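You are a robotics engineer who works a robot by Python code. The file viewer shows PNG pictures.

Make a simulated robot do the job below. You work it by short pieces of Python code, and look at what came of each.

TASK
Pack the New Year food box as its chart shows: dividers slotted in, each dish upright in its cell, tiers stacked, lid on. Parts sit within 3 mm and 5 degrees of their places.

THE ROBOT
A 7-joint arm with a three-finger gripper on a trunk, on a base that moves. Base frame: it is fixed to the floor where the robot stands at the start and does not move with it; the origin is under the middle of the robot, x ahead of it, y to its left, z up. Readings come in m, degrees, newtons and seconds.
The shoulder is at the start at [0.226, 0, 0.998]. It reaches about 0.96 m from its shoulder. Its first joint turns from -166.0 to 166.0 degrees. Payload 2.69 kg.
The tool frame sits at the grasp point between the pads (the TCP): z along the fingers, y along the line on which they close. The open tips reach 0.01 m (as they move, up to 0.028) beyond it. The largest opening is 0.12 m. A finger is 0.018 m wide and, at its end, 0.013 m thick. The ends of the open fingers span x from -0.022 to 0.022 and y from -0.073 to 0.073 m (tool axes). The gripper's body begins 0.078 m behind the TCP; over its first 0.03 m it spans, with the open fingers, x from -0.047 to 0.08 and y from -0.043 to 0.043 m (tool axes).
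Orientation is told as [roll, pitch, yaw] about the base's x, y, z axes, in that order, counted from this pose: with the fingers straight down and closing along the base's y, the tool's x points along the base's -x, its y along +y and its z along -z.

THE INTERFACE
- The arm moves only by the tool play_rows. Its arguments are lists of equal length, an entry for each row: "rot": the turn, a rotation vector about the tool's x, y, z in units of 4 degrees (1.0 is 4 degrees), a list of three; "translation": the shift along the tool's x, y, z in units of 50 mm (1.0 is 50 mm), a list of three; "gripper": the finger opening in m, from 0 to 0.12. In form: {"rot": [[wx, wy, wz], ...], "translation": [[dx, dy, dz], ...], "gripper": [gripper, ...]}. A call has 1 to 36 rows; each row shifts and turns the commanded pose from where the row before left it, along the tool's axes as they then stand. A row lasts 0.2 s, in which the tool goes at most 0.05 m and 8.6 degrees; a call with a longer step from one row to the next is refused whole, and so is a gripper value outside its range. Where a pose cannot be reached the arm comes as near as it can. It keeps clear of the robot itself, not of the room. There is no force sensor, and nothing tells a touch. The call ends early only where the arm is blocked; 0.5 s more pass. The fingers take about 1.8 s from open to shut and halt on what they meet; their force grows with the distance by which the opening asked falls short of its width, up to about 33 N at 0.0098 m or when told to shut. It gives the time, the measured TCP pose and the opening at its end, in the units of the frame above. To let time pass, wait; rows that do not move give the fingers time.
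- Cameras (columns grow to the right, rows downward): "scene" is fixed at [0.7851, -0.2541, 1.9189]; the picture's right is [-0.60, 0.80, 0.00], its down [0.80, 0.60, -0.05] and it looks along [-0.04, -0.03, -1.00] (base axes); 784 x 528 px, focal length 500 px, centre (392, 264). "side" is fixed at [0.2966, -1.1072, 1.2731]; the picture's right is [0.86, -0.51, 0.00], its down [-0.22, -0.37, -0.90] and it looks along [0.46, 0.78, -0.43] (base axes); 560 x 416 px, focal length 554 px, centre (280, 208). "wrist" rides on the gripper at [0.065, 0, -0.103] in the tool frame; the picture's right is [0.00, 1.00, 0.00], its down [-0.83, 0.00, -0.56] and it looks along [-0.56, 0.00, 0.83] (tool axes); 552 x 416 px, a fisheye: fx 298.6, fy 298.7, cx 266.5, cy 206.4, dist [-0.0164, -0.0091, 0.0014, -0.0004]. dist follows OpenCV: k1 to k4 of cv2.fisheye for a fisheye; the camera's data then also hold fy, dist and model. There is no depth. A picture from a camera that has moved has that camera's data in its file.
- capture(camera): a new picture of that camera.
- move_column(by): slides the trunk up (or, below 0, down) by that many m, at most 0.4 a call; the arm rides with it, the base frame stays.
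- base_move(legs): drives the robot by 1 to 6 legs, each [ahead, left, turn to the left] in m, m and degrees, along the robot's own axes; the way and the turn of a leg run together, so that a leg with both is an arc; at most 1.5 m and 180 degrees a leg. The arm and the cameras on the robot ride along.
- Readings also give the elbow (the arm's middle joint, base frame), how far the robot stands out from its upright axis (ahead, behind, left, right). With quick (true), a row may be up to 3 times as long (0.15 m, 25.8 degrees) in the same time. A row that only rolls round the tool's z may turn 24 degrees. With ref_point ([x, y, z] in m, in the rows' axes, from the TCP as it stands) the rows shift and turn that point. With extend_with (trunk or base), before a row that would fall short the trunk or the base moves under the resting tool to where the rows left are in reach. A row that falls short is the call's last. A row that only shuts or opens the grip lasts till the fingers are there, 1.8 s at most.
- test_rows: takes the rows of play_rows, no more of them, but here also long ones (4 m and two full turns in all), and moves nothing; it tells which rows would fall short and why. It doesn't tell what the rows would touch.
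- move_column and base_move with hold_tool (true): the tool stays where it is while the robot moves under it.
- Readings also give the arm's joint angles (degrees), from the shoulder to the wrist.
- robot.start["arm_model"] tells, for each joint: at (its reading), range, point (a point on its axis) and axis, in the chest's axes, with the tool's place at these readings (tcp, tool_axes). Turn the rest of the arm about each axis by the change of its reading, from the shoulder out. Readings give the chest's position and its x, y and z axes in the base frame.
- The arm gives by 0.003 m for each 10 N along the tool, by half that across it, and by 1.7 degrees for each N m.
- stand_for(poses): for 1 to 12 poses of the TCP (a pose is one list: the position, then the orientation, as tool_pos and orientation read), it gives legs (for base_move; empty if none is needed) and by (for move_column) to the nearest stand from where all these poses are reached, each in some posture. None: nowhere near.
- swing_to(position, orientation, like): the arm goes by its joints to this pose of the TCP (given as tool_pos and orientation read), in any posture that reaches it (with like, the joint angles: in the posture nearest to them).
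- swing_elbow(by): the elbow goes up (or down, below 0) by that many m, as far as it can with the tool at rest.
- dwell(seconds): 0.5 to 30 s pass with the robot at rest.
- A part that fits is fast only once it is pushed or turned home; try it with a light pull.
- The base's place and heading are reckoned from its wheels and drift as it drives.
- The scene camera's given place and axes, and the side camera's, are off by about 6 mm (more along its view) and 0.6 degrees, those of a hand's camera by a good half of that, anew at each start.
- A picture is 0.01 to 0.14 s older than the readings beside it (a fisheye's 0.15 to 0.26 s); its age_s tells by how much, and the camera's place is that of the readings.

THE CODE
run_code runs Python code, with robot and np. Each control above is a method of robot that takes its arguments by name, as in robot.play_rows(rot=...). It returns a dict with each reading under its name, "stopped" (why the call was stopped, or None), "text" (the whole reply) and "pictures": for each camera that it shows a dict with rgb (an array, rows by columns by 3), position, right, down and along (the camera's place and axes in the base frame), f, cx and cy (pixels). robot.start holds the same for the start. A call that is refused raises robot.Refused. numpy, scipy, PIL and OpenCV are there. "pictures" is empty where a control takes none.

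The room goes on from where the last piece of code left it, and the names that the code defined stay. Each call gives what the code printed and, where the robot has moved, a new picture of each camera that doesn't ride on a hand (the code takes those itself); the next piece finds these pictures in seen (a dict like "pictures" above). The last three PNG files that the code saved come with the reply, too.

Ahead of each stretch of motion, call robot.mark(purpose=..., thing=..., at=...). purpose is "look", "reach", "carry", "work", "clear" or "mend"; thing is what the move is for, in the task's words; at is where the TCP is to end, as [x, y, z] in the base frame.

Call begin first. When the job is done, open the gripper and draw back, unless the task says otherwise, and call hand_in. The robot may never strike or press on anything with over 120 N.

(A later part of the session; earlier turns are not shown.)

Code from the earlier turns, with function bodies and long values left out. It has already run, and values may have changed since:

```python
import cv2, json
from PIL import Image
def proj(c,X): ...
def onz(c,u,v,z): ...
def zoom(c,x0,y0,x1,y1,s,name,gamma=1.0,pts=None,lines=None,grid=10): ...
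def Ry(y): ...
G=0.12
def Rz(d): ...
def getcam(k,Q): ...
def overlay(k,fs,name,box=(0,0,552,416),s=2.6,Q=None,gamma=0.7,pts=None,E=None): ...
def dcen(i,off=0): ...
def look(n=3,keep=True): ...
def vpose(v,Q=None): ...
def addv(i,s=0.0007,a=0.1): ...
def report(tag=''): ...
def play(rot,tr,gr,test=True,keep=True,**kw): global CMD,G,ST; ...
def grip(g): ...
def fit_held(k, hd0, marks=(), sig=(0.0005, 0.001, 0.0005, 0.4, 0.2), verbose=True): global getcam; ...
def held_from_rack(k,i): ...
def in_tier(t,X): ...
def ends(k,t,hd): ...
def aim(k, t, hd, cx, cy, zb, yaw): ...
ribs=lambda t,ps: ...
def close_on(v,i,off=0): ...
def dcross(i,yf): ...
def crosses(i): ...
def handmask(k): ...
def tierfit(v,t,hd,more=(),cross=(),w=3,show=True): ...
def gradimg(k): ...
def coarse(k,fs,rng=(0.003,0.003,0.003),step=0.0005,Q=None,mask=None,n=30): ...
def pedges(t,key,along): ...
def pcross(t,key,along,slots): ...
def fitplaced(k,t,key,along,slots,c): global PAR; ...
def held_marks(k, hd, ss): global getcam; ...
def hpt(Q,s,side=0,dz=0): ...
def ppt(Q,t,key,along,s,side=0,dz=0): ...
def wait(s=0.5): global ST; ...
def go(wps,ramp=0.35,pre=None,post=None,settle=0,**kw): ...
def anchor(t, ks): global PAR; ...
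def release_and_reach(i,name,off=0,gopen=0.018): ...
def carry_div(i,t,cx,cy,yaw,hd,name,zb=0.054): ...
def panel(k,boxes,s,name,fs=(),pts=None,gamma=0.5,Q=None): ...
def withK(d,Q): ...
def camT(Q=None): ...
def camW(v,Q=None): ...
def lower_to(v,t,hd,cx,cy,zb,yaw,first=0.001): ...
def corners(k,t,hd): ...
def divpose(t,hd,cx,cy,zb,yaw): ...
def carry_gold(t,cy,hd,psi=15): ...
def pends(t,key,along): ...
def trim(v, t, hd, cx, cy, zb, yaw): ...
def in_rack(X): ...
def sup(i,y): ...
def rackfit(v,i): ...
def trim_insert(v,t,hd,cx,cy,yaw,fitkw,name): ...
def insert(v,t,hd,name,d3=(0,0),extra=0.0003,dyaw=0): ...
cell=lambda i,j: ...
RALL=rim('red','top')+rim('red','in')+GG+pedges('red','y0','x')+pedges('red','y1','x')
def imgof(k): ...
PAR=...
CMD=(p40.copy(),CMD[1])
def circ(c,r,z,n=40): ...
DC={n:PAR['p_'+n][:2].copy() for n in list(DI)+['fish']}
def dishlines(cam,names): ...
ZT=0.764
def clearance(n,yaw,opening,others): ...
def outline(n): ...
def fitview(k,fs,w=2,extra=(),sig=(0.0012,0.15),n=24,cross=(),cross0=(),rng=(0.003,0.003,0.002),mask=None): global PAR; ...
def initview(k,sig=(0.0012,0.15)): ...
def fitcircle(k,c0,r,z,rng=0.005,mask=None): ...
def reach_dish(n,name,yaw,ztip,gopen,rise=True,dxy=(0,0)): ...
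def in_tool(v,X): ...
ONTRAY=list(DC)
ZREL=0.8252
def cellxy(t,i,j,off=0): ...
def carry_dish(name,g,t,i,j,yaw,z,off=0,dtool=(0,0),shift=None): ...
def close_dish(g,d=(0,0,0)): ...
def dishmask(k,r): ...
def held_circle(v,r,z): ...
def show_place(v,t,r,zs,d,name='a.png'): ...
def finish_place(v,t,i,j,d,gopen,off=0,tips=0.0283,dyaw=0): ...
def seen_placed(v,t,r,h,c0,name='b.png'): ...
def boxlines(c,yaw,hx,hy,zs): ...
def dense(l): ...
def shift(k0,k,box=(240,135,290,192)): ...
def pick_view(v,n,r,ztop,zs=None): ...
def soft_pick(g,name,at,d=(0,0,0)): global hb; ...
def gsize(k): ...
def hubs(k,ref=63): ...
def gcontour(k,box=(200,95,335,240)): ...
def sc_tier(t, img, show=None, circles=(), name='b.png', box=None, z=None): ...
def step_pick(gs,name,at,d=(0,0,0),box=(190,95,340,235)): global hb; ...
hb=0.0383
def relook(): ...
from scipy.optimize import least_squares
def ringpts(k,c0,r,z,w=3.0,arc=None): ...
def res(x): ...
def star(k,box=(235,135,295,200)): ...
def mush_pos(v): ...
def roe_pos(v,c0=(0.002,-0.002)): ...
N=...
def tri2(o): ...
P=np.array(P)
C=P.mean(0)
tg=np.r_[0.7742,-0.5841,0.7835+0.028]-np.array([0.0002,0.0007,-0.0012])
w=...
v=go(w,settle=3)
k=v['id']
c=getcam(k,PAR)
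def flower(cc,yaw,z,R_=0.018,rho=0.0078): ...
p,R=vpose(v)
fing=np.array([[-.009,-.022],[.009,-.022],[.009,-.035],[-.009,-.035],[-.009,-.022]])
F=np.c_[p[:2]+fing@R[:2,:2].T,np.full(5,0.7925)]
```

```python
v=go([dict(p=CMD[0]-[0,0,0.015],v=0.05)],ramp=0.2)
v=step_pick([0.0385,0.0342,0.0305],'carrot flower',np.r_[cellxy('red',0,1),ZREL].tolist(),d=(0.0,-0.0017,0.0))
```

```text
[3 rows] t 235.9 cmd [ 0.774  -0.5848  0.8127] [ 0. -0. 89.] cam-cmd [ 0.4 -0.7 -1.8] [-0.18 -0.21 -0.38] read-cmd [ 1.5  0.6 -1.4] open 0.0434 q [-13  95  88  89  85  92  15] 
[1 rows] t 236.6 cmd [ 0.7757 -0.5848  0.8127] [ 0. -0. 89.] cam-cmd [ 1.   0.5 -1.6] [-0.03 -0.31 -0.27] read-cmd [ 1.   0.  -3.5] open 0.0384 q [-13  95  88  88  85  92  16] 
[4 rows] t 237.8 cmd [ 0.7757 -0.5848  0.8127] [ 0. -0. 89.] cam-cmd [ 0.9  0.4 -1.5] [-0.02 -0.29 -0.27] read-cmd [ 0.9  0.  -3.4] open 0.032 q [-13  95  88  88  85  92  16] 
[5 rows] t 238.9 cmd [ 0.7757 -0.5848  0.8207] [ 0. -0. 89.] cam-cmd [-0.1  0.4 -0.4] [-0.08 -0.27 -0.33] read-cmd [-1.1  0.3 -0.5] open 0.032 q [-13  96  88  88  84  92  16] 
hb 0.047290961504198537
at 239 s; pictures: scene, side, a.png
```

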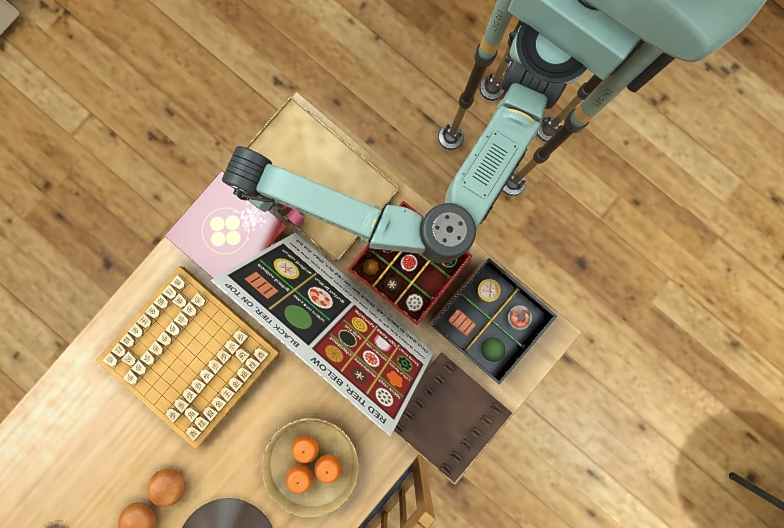

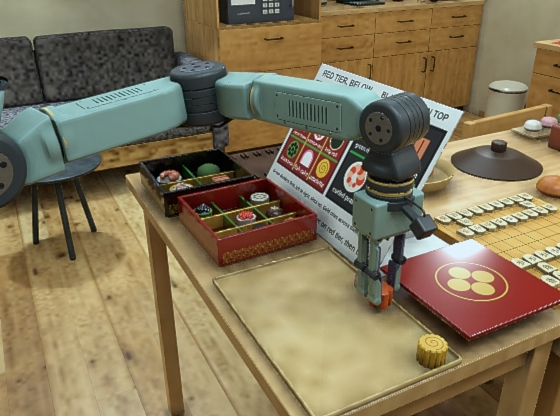

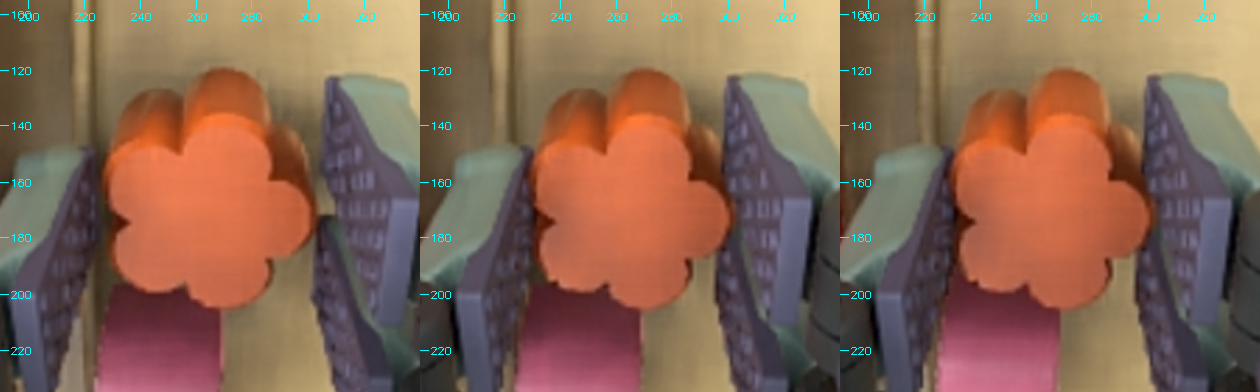

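```python
ONTRAY.remove('carrot')
def fitshape(k,shape,c0,yaws,rng=0.004):
    c=getcam(k,PAR); gx,gy=gradimg(k); g=np.arange(-rng,rng+1e-9,0.0002); D=np.array(np.meshgrid(g,g,[0],indexing='ij')).reshape(3,-1).T; best=(0,)
    for yw in yaws:
        X=shape(c0,yw); p=proj(c,X); T=np.gradient(p,axis=0); Nn=np.c_[-T[:,1],T[:,0]]; Nn/=np.linalg.norm(Nn,axis=1)[:,None]
        pp=proj(c,X[None]+D[:,None]).astype(np.float32)
        GX=cv2.remap(gx.astype(np.float32),pp[...,0],pp[...,1],1);GY=cv2.remap(gy.astype(np.float32),pp[...,0],pp[...,1],1)
        s=np.sqrt(np.minimum(np.linalg.norm(GX*Nn[None,:,0,None]+GY*Nn[None,:,1,None],axis=2),30)).mean(1)
        if s.max()>best[0]: best=(s.max(),c0[:2]+D[s.argmax(),:2],yw)
    return best[1],best[2]
k=v['id']; initview(k); p,R=vpose(v); zt_=p[2]-(hb-0.0262)
cc,yw=fitshape(k,lambda c_,y_:flower(c_,y_,zt_),p[:2],np.arange(174,187,1.)); d=in_tool(v,np.r_[cc,zt_]); print(d*1000,yw)
v=carry_dish('carrot flower',G,'red',0,1,89+36-(yw-180),ZREL+0.0045,0.0006,dtool=d[:2])
k=v['id']; fitview(k,RALL,mask=dishmask(k,0.019))
show_place(v,'red',0.018,[hb,hb-0.0262],d[:2])
```

```text
[-1.62989039 -0.28550344 21.09053348] 180.0
[20 rows] t 243.0 cmd [ 0.7157 -0.2059  0.831 ] [ -0.    -0.   123.36] cam-cmd [ 2.1  0.5 -1.9] [-0.22 -0.27 -0.09] read-cmd [ 2.8  0.6 -2.3] open 0.032 q [-70  96  84 117  82  93   9] 
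view 112 pose-cmd [ 1.79 -0.15 -3.89] [-0.72  0.   -0.09] n 173 rms 0.41
dish in tier [ 1.  61.  36.8] tips 29.9
at 243 s; pictures: scene, side, a.png
```

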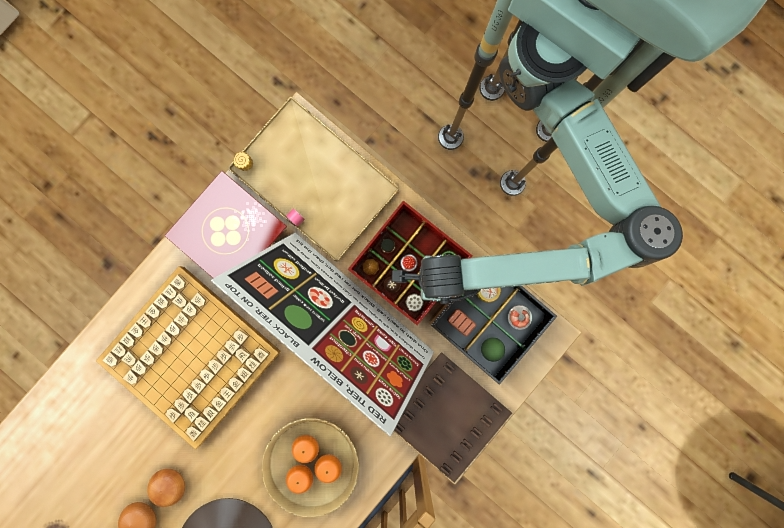

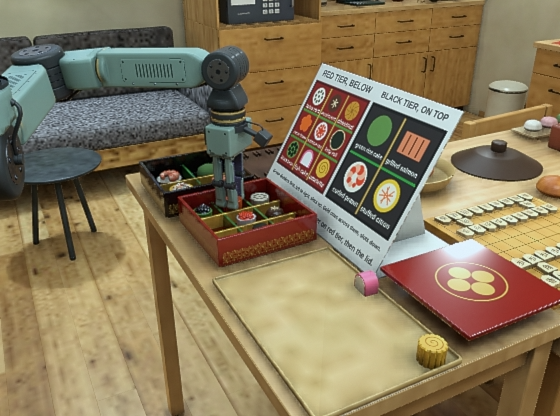

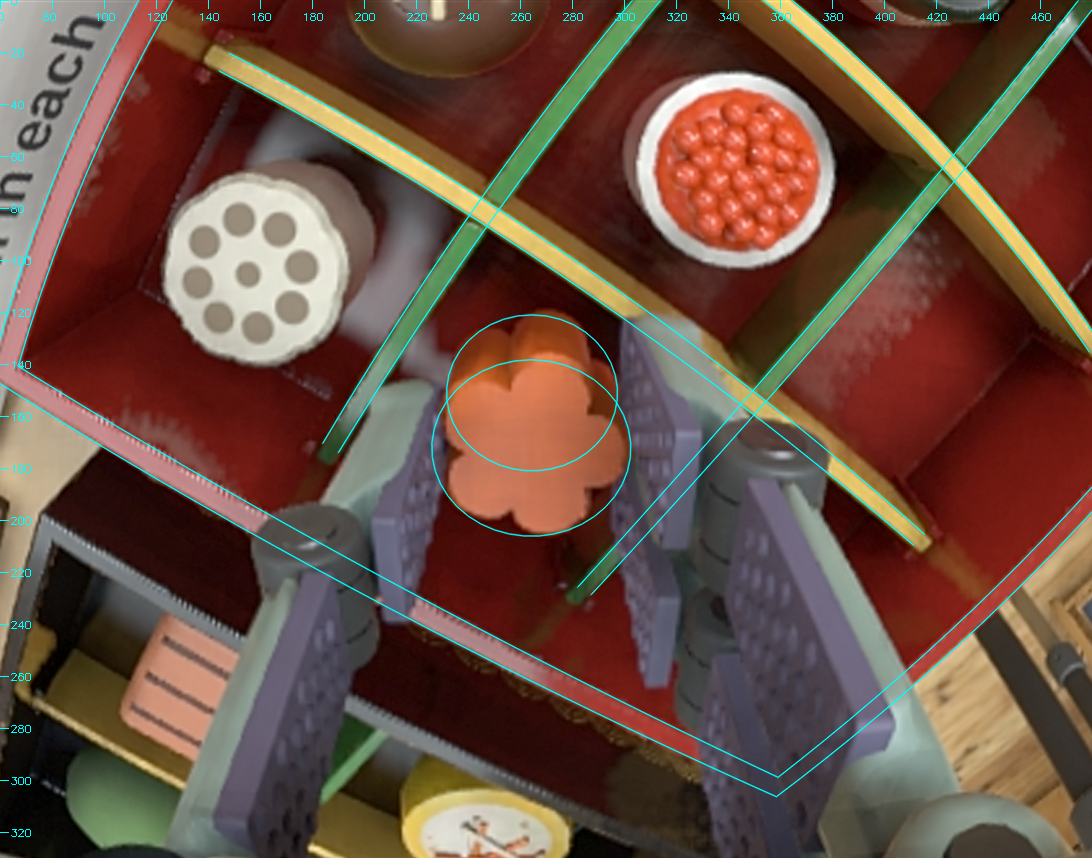

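```python
d[0]+=0.0005
v=finish_place(v,'red',0,1,d[:2],0.0372,off=0.0003,tips=0.0268)
k=v['id']; fitview(k,RALL,mask=dishmask(k,0.019)); z=PAR['zf'][0]+0.0285
cc,yw=fitshape(k,lambda c_,y_:flower(c_,y_,z),cellxy('red',0,1),np.arange(-12,9,1.),0.005); print((in_tier('red',np.r_[cc,z])*1000).round(1),yw-PAR['red'][2])
cr=fitcircle(k,cellxy('red',0,0),0.018,PAR['zf'][0]+0.0263,0.005); print('roe',(in_tier('red',np.r_[cr,0])[:2]*1000).round(1))
zoom(imgof(k),160,60,380,260,4,'b.png',0.7,lines=[proj(getcam(k,PAR),flower(cc,yw,z))],grid=10)
```

```text
trim [-1.3  1.6 -3.1]
[5 rows] t 244.3 cmd [ 0.7144 -0.2043  0.8279] [ -0.    -0.   123.36] cam-cmd [ 1.5  1.5 -0.9] [-0.25 -0.08 -0.11] read-cmd [ 0.9 -0.  -2.3] open 0.0368 q [-71  96  84 118  82  92  10] 
view 113 pose-cmd [ 1.79 -0.01 -3.69] [-0.68  0.1  -0.06] n 172 rms 0.41
[ 0.4 61.9 28.5] -2.3638827783467793
roe [ 0.  -1.6]
at 244 s; pictures: scene, side, b.png
```

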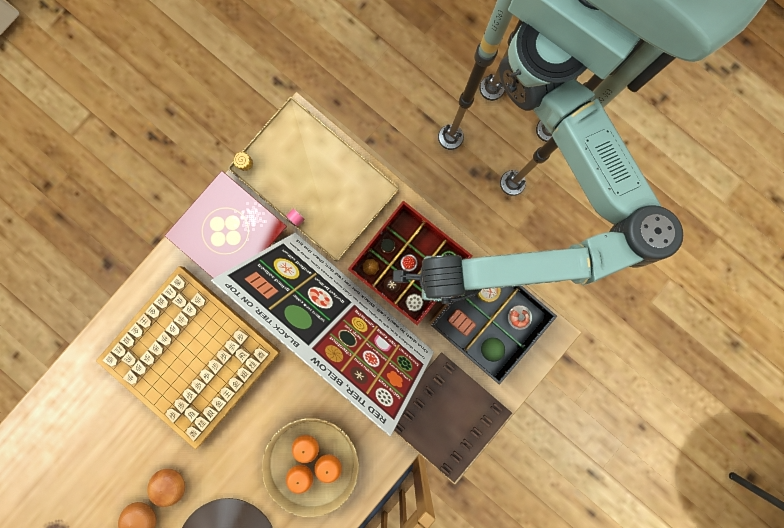

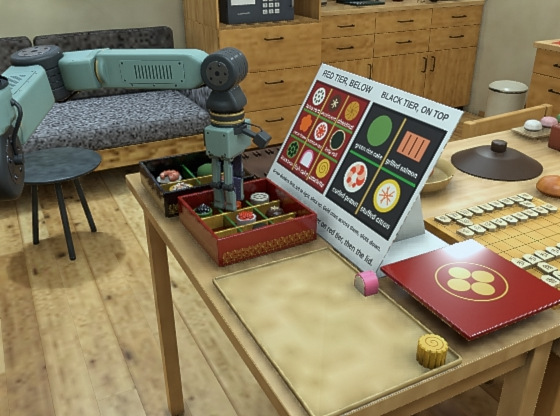

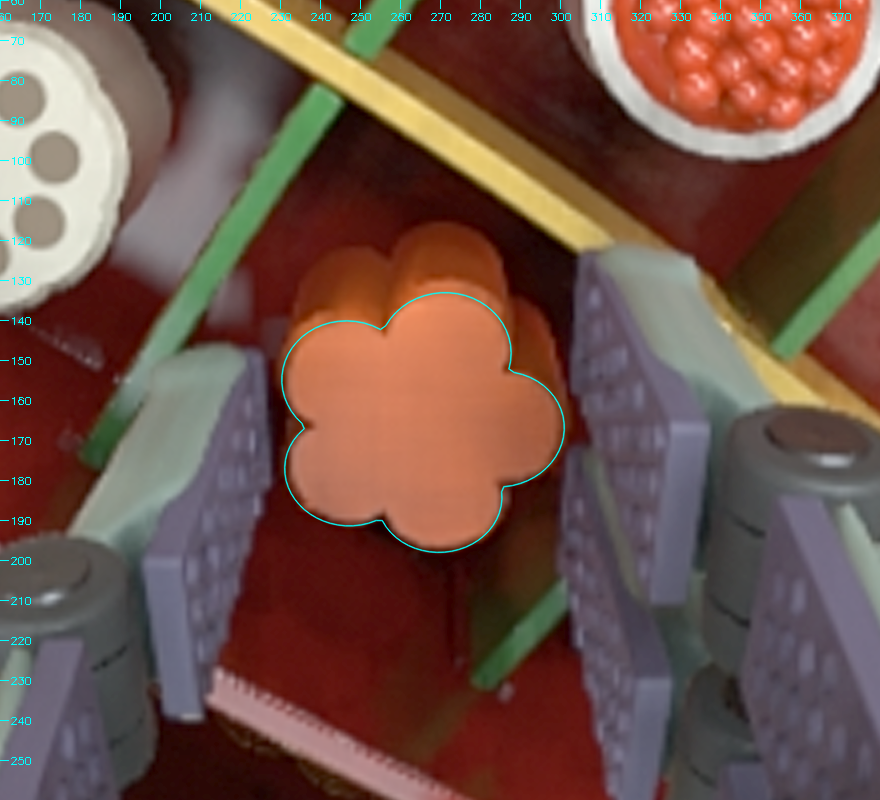

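```python
def arch(cc,yaw,z0,W=0.034,T=0.025,Hh=0.030,side=0):
    t=np.linspace(0,np.pi,25); y=np.r_[W/2,W/2*np.cos(t),-W/2]; z=np.r_[0,Hh-W/2+W/2*np.sin(t),0]
    return [np.c_[0*y+s*T/2,y,z]@Rz(yaw).T+[cc[0],cc[1],z0] for s in(-1,1)]
def pinkmask(k):
    im=imgof(k).astype(float); return (im[...,2]>im[...,1]*1.05)&(im[...,0]>im[...,1]*1.25)
ims=[]; FC=np.array([0.7872,-0.5378]); FY=-5.5
for k in (69,94,88,107):
    c=getcam(k,PAR); m=proj(c,np.r_[FC,0.78][None])[0].astype(int)
    zoom(imgof(k),m[0]-50,m[1]-50,m[0]+50,m[1]+50,5,'a.png',0.8,lines=[proj(c,a) for a in arch(FC,FY,ZT)],grid=10); ims.append(np.array(Image.open('a.png')))
Image.fromarray(np.vstack([np.hstack(ims[:2]),np.hstack(ims[2:])])).save('a.png')
```

```text
at 244 s; pictures: a.png
```

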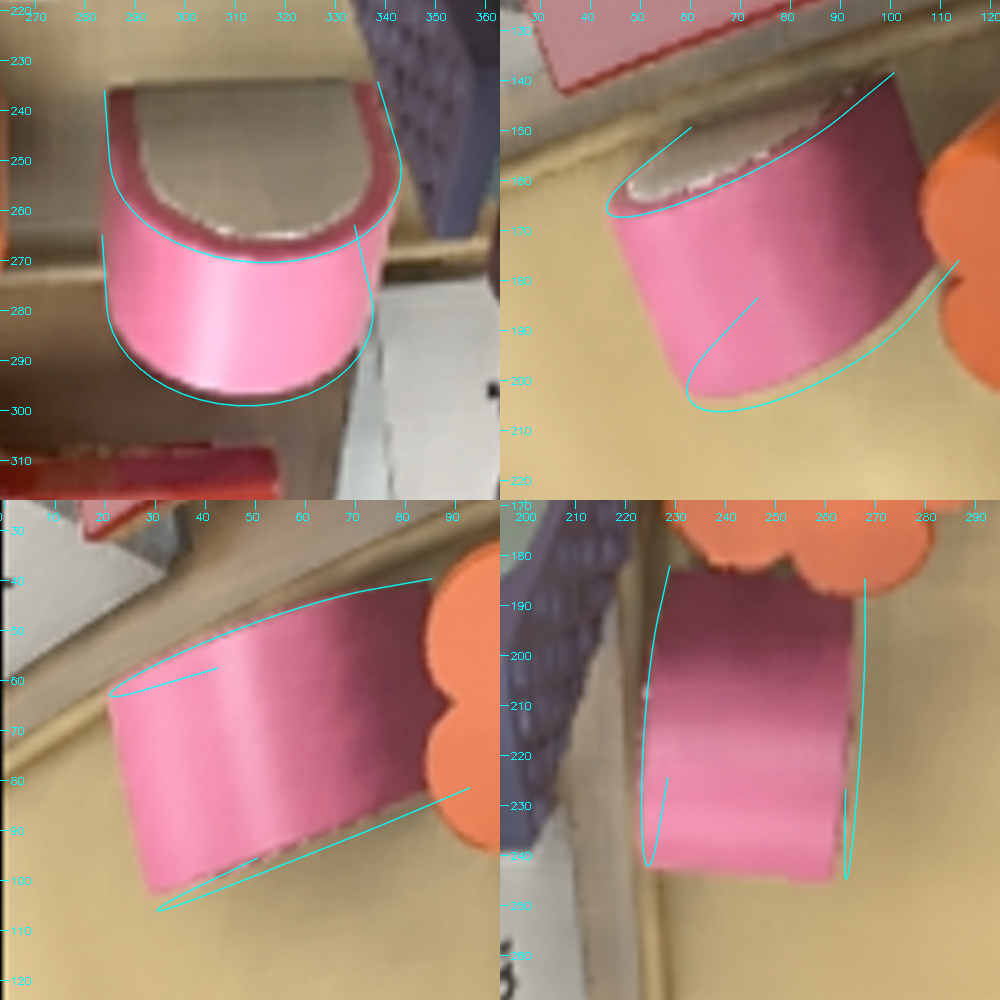

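```python
DC['fish']=np.array([0.7878,-0.5376]); FYAW=-5.5
robot.mark(purpose='clear',thing='carrot flower',at=[CMD[0][0],CMD[0][1],0.88])
v=reach_dish('fish','fish cake',-5.5,ZT+0.0155,0.044,dxy=(0.0003,0))
k=v['id']; c=getcam(k,PAR); A=dict(W=0.0335,T=0.0235,Hh=0.0293)
zoom(imgof(k),160,70,380,270,4.5,'a.png',0.8,lines=[proj(c,a) for a in arch(DC['fish'],FYAW,ZT,**A)],grid=10); print(in_tool(v,np.r_[DC['fish'],ZT])*1000)
```

```text
clearance 8.4
[26 rows] t 249.6 cmd [ 0.7873 -0.5379  0.8088] [ 0.   0.  -5.5] cam-cmd [ 0.7  1.7 -1.8] [-0.1  -0.25 -0.21] read-cmd [ 0.1  1.1 -3.2] open 0.044 q [-19  93  86  91  88  94 113] 
[ 0.70104976  0.28321917 43.24457597]
at 250 s; pictures: scene, side, a.png
```

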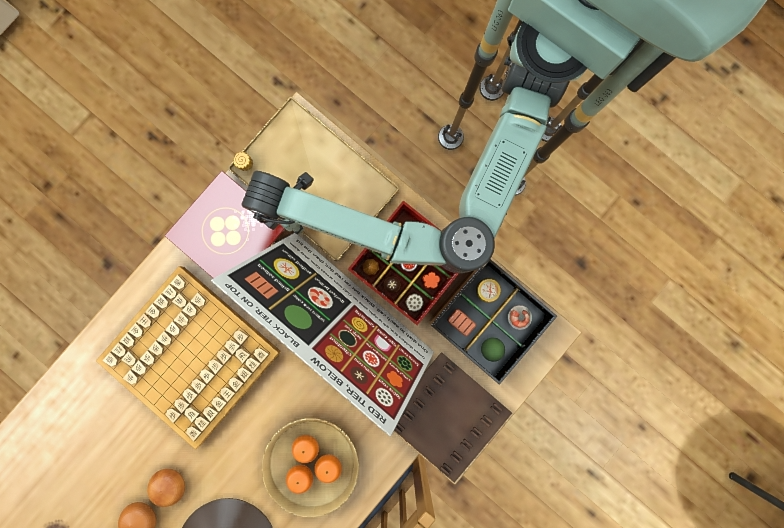

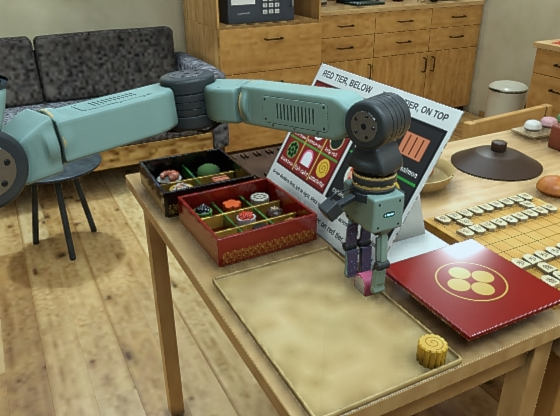

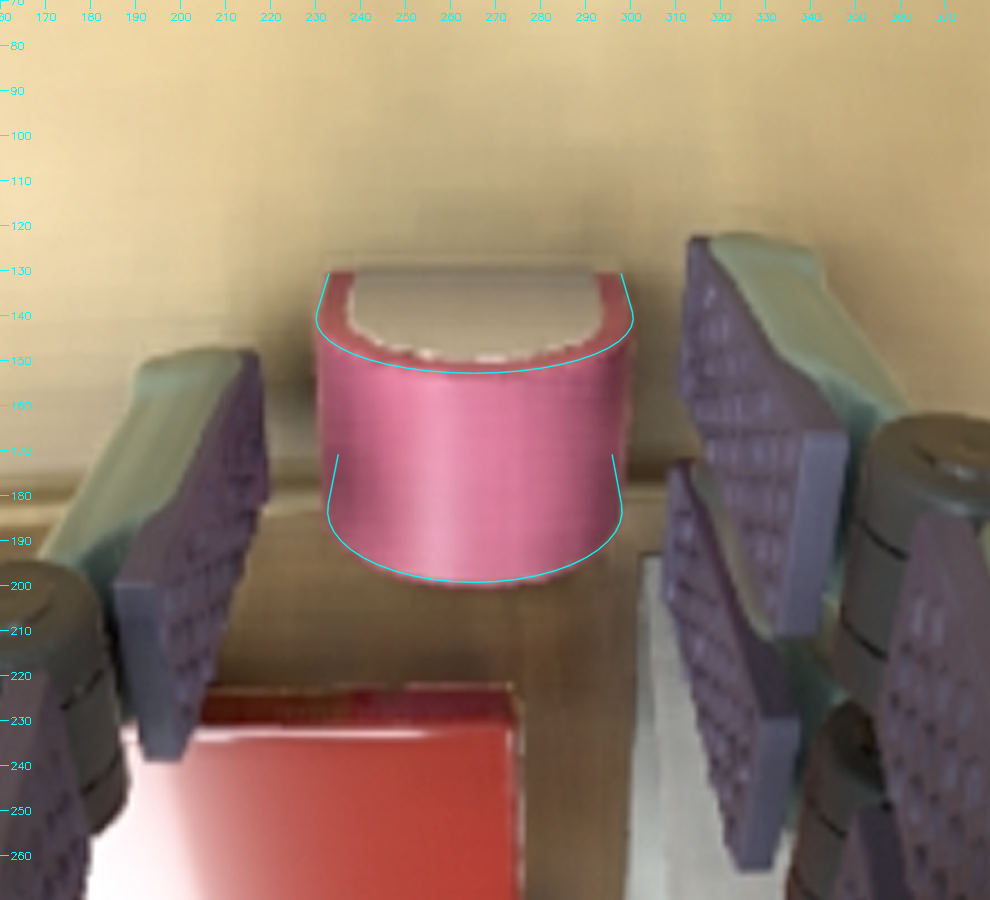

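```python
k0=v['id']
v=step_pick([0.0380,0.0340,0.0305],'fish cake',np.r_[cellxy('red',-1,0),ZREL].tolist())
```

```text
[5 rows] t 251.2 cmd [ 0.7873 -0.5379  0.8088] [ 0.   0.  -5.5] cam-cmd [ 0.9  1.2 -0.5] [-0.02 -0.38 -0.13] read-cmd [ 0.1  0.4 -1.2] open 0.0307 q [-19  93  86  91  87  94 113] 
[5 rows] t 252.3 cmd [ 0.7873 -0.5379  0.8168] [ 0.   0.  -5.5] cam-cmd [ 1.1  0.7 -2. ] [-0.14 -0.34 -0.17] read-cmd [ 0.9  0.9 -2. ] open 0.0307 q [-19  93  86  91  87  94 113] 
hb 0.043912605949623984
at 252 s; pictures: scene, side, a.png
```

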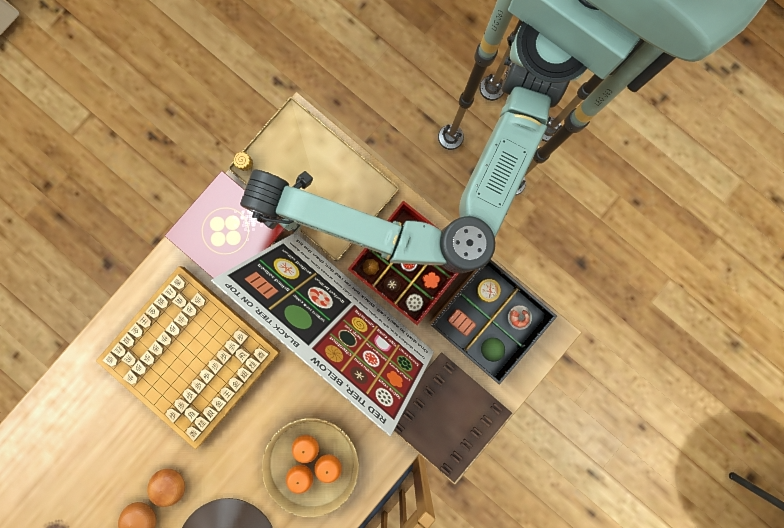

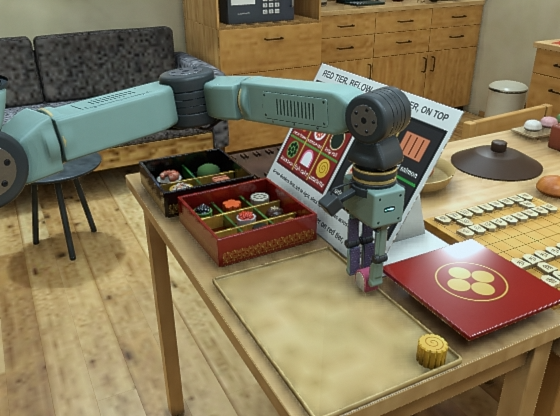

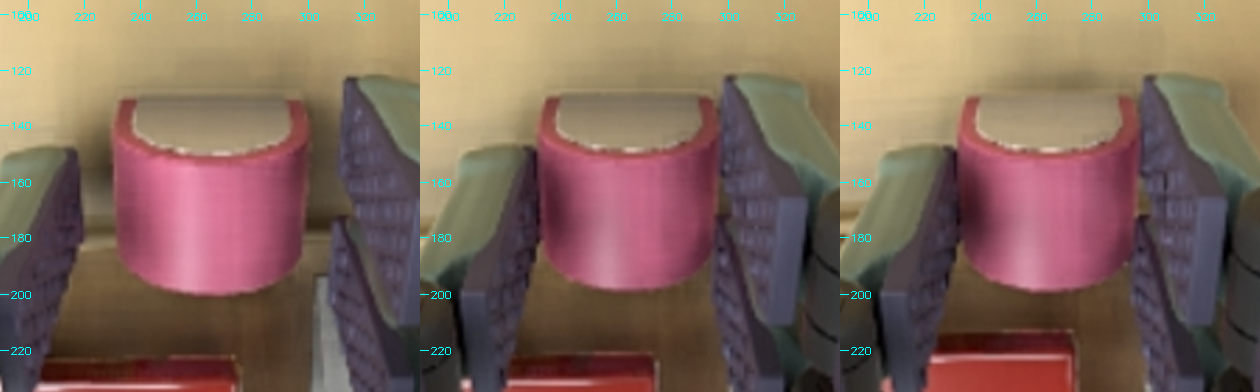

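```python
ONTRAY.remove('fish')
# place of the cake in the hand, from its two arch ends
c=camT(); zt_=hb-0.0293; a=onz(c,264.7,152.3,zt_+0.002); b=onz(c,264.7,199.0,zt_+0.003); print(a*1000,b*1000)
d=np.array([0.0009,0.0,0])
v=carry_dish('fish cake',G,'red',-1,0,0,ZREL+0.0045,0.0003,dtool=d[:2])
k=v['id']; fitview(k,RALL,mask=dishmask(k,0.021))
show_place(v,'red',0.018,[hb,hb-0.0293],d[:2])
```

```text
[11.4322166  -0.01864053 16.61260595] [-13.27429692  -0.00614456  17.61260595]
[18 rows] t 256.0 cmd [ 0.6522 -0.2643  0.831 ] [ 0.    0.   -1.64] cam-cmd [ 1.   1.1 -3.2] [ 0.1  -0.33 -0.06] read-cmd [ 0.4  0.9 -3.4] open 0.0307 q [-70  95  81 131  81  94 120] 
view 117 pose-cmd [ 1.69  0.39 -3.71] [ 0.04 -0.15 -0.13] n 112 rms 0.44
dish in tier [-61.1   0.1  43.5] tips 30.1
at 256 s; pictures: scene, side, a.png
```

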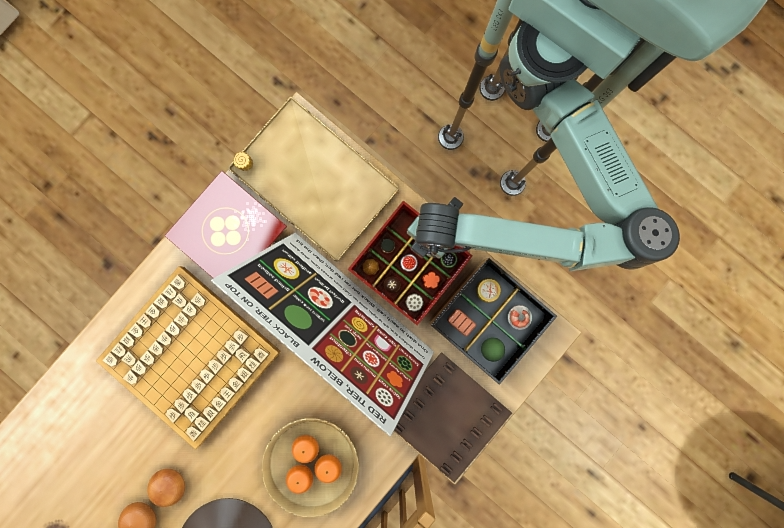

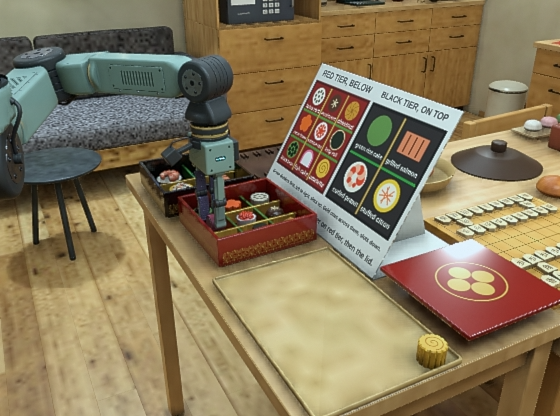

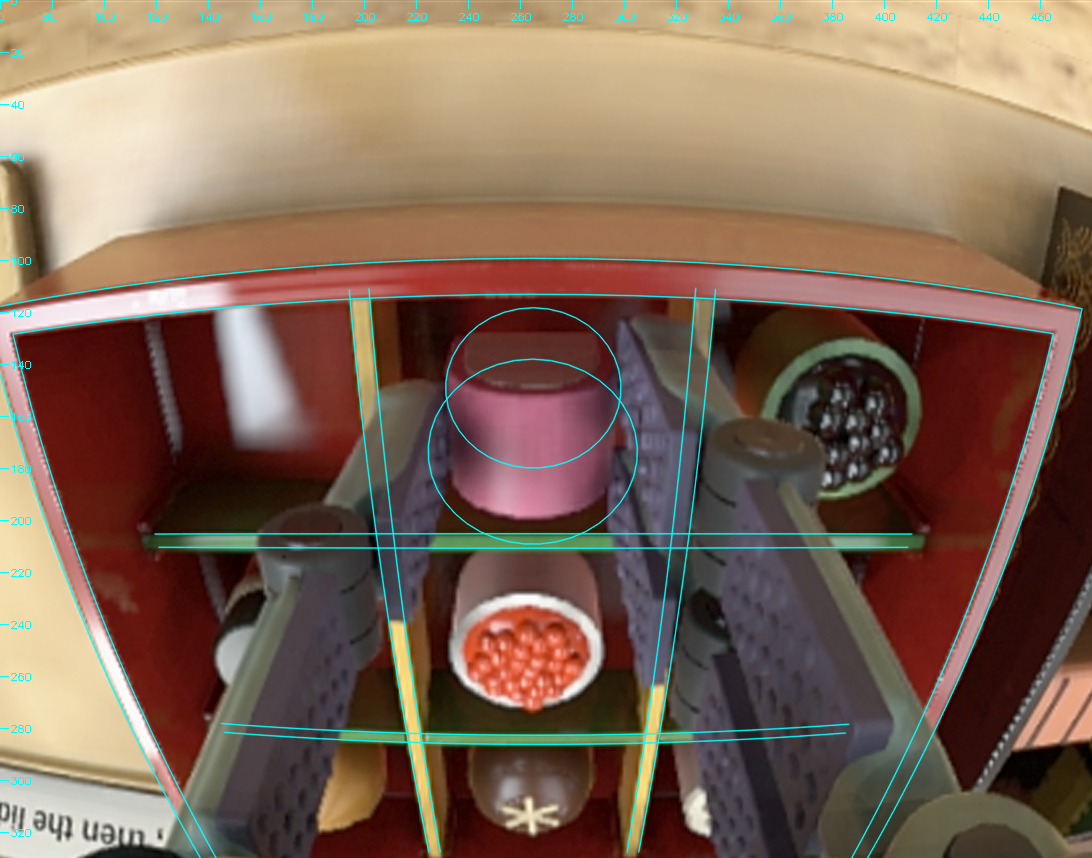

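```python
v=finish_place(v,'red',-1,0,np.array([0.0006,0]),0.0372,off=0.0003,tips=0.0268)
k=v['id']; fitview(k,RALL,mask=dishmask(k,0.021)); z=PAR['zf'][0]+0.002
zoom(imgof(k),160,60,380,260,4,'b.png',0.6,lines=[proj(getcam(k,PAR),a) for a in arch(cellxy('red',-1,0,0.0003),PAR['red'][2],z,**A)],grid=10)
```

```text
trim [-1.3 -0.1 -3.3]
[5 rows] t 257.3 cmd [ 0.6509 -0.2644  0.8277] [ 0.    0.   -1.64] cam-cmd [-0.1  2.1 -2.2] [ 0.04 -0.32 -0.14] read-cmd [ 0.9  1.8 -3.4] open 0.0376 q [-70  94  81 131  81  93 120] 
view 118 pose-cmd [ 1.64  0.79 -3.29] [ 0.   -0.28 -0.06] n 106 rms 0.45
at 257 s; pictures: scene, side, b.png
```

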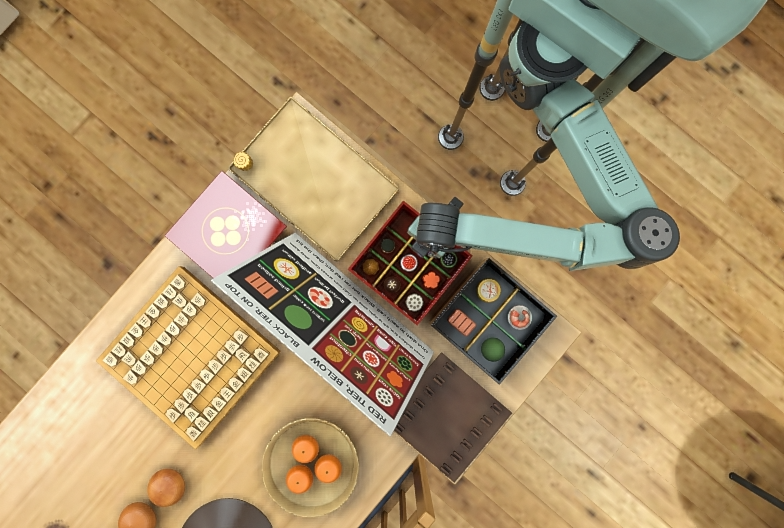

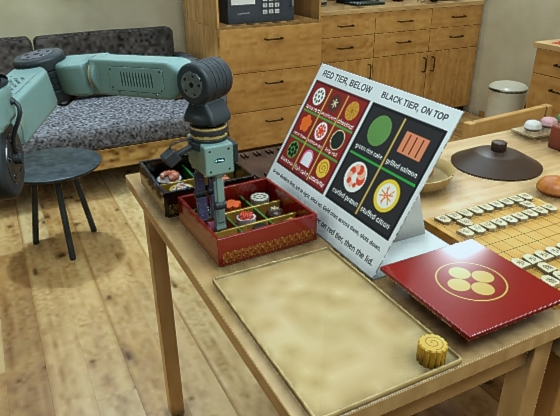

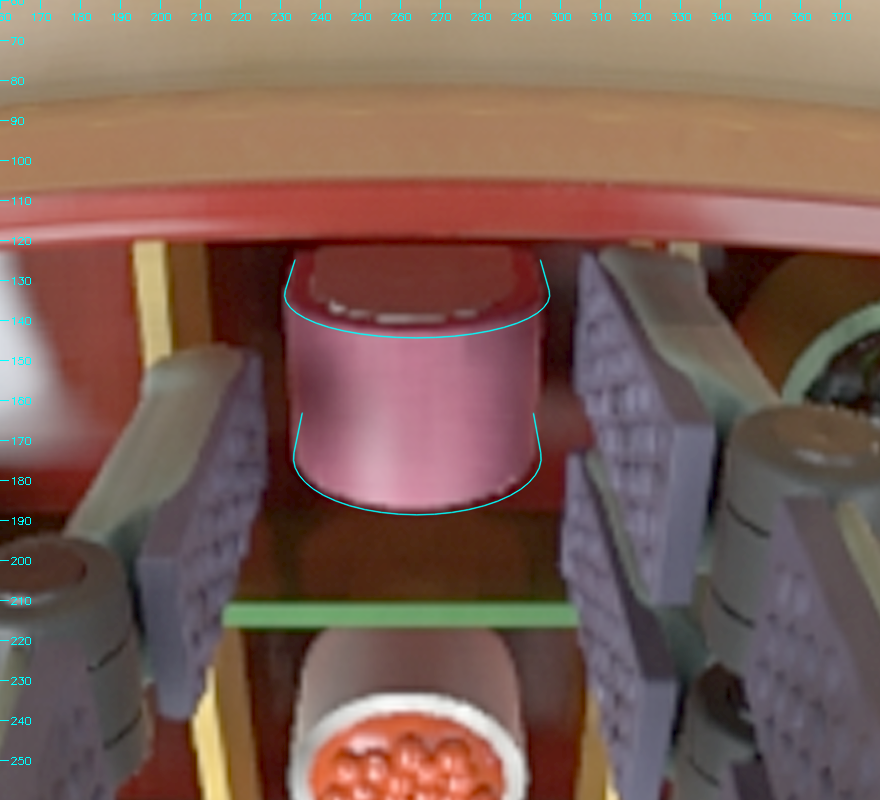

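```python
robot.mark(purpose='clear',thing='fish cake',at=[CMD[0][0],CMD[0][1],0.88])
v=reach_dish('omel','omelette roll',-25,0.785,0.047,dxy=(0,0.001))
d=pick_view(v,'omel',0.018,0.793)
```

```text
clearance 14.3
[19 rows] t 261.2 cmd [ 0.756  -0.7112  0.8143] [  0.   0. -25.] cam-cmd [-0.8 -0.1 -0.3] [-0.25 -0.2  -0.16] read-cmd [-0.5  0.2 -1.4] open 0.0454 q [  7  97  92  71  83  90 127] 
found [ 0.4 -1. ] in tool [-1.1 -0.3 20.5]
at 261 s; pictures: scene, side, a.png
```

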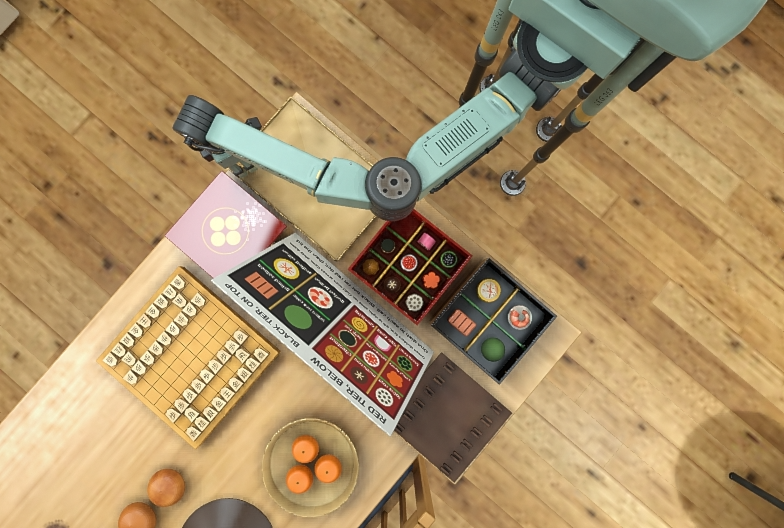

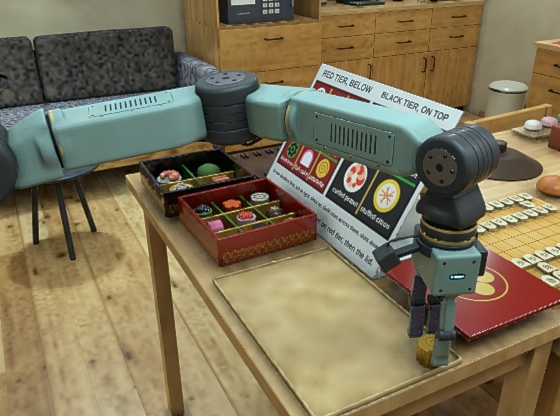

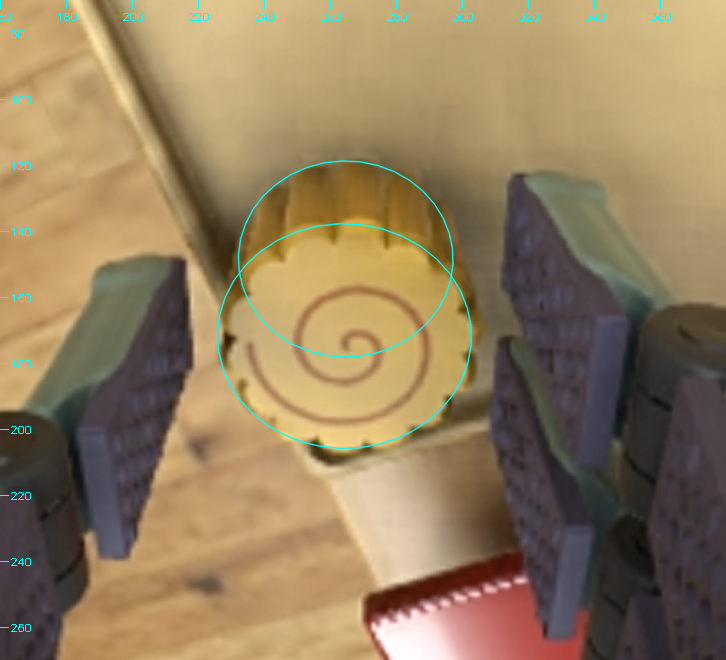

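```python
v=step_pick([0.0410,0.0372,0.0336],'omelette roll',np.r_[cellxy('red',-1,-1),ZREL].tolist(),d=(-0.0007,0.0003,0.001))
```

```text
[1 rows] t 261.9 cmd [ 0.7567 -0.7113  0.8133] [  0.   0. -25.] cam-cmd [-0.5  0.2 -1.7] [-0.19 -0.2  -0.17] read-cmd [ 1.3  0.9 -2.1] open 0.0404 q [  7  97  92  71  83  90 128] 
[4 rows] t 263.1 cmd [ 0.7567 -0.7113  0.8133] [  0.   0. -25.] cam-cmd [-0.6  0.3 -1.8] [-0.18 -0.2  -0.17] read-cmd [ 1.2  0.9 -2.2] open 0.0358 q [  7  97  92  71  83  90 128] 
[5 rows] t 264.2 cmd [ 0.7567 -0.7113  0.8213] [  0.   0. -25.] cam-cmd [-0.8 -0.   0.9] [-0.27 -0.2  -0.04] read-cmd [-0.5  1.1 -1.4] open 0.0358 q [  7  97  91  71  83  91 128] 
hb 0.04774531699666951
at 264 s; pictures: scene, side, a.png
```

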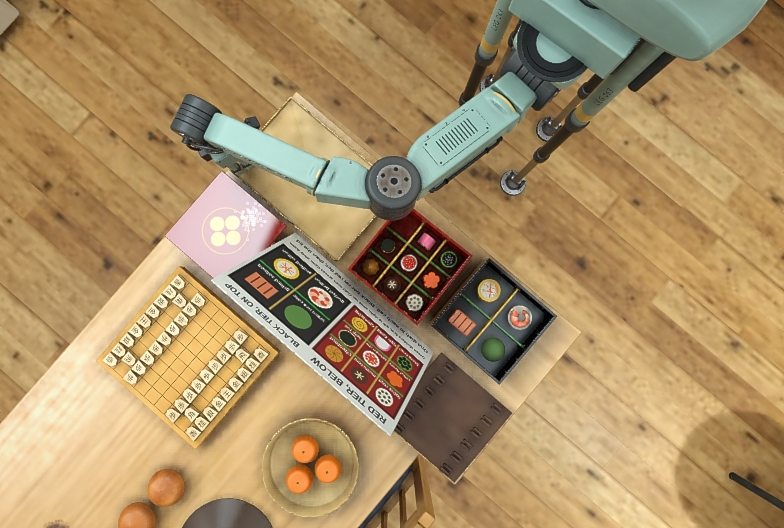

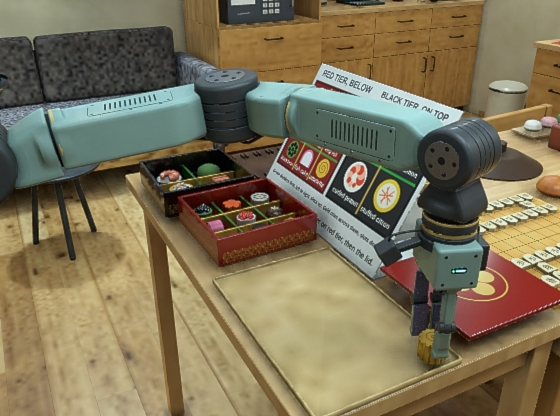

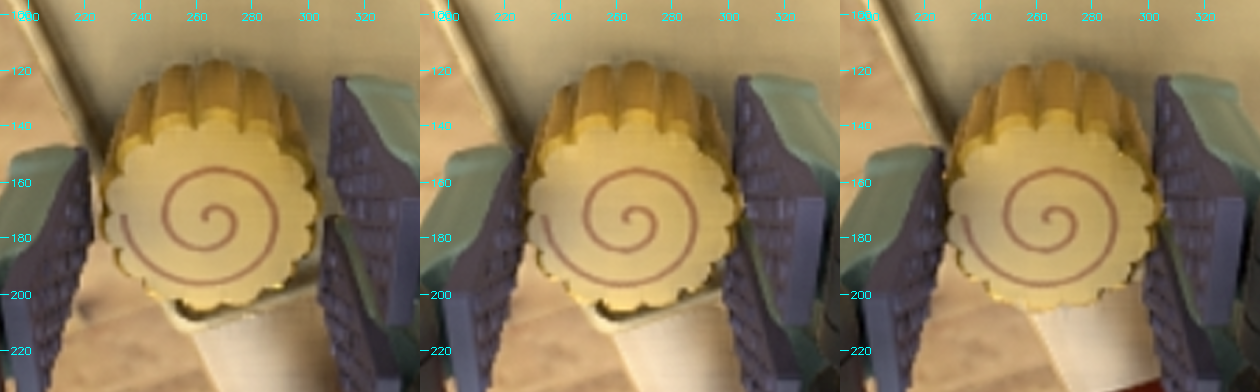

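```python
ONTRAY.remove('omel')
v=carry_dish('omelette roll',G,'red',-1,-1,-45,ZREL+0.0045,0.003)
k=v['id']; fitview(k,RALL,mask=dishmask(k,0.019))
d=held_circle(v,0.0183,hb-0.029); show_place(v,'red',0.0183,[hb,hb-0.029],d[:2])
```

```text
[20 rows] t 268.3 cmd [ 0.6523 -0.3236  0.831 ] [  0.     0.   -46.64] cam-cmd [ 0.3  1.3 -2.6] [-0.03 -0.41 -0.02] read-cmd [ 2.2  0.8 -4.4] open 0.0358 q [-60  92  80 131  82  97 155] 
view 123 pose-cmd [ 1.63  0.54 -4.05] [ 0.02 -0.78 -0.07] n 173 rms 0.47
dish in tool [ 1.  -0.2 18.7]
dish in tier [-59.  -58.4  39. ] tips 29.8
at 268 s; pictures: scene, side, a.png
```

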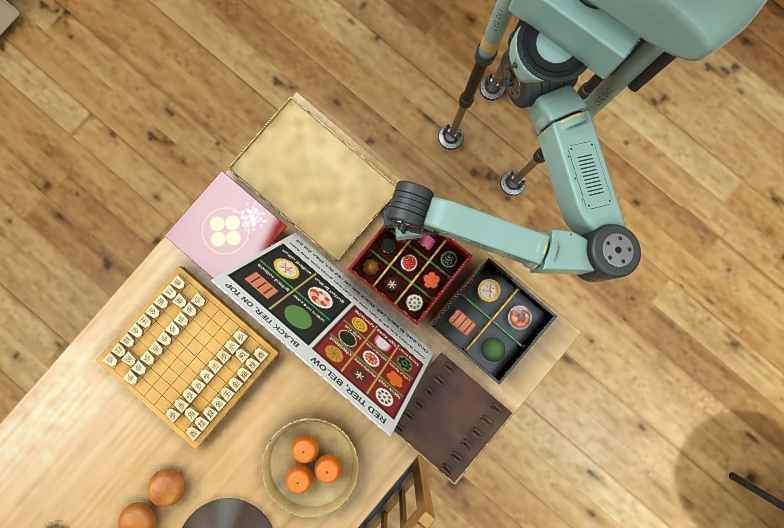

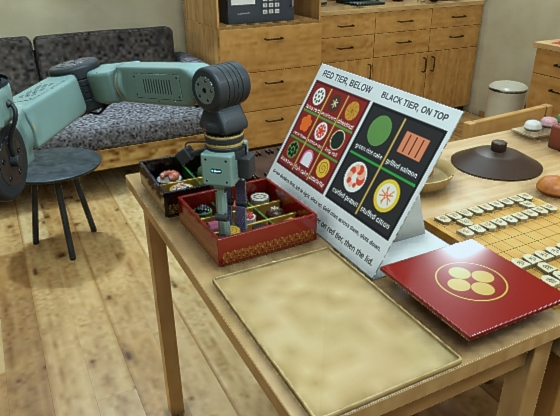

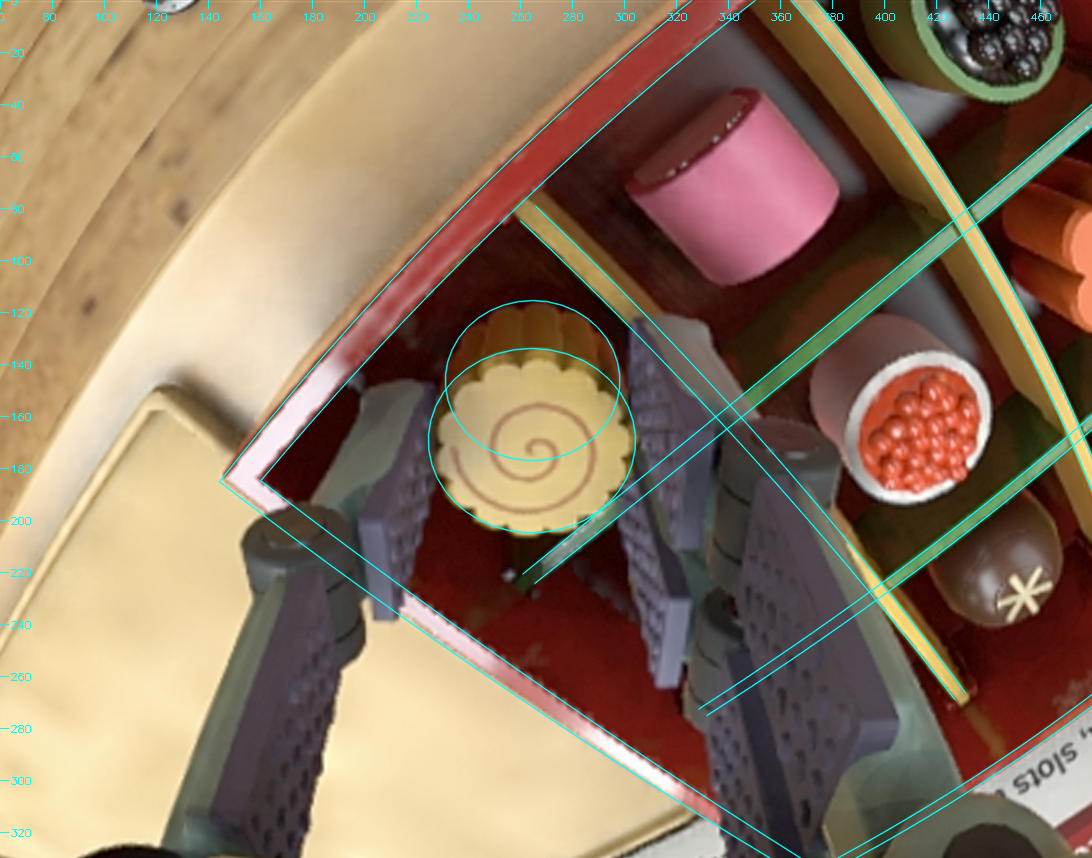

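```python
v=finish_place(v,'red',-1,-1,np.array([0,0.0002]),0.0400,off=0.0012,tips=0.0268)
seen_placed(v,'red',0.0178,0.0305,cellxy('red',-1,-1))
```

```text
trim [-3.3 -2.1 -3. ]
[6 rows] t 269.8 cmd [ 0.649  -0.3258  0.828 ] [  0.     0.   -46.64] cam-cmd [ 1.1  0.1 -1.7] [-0.05 -0.53 -0.06] read-cmd [ 1.4  1.5 -3.2] open 0.0399 q [-60  91  80 131  83  96 154] 
view 124 pose-cmd [ 1.51 -0.03 -3.67] [-0.01 -0.71  0.03] n 164 rms 0.44
placed at [-61.7 -61.5]
at 270 s; pictures: scene, side, b.png
```

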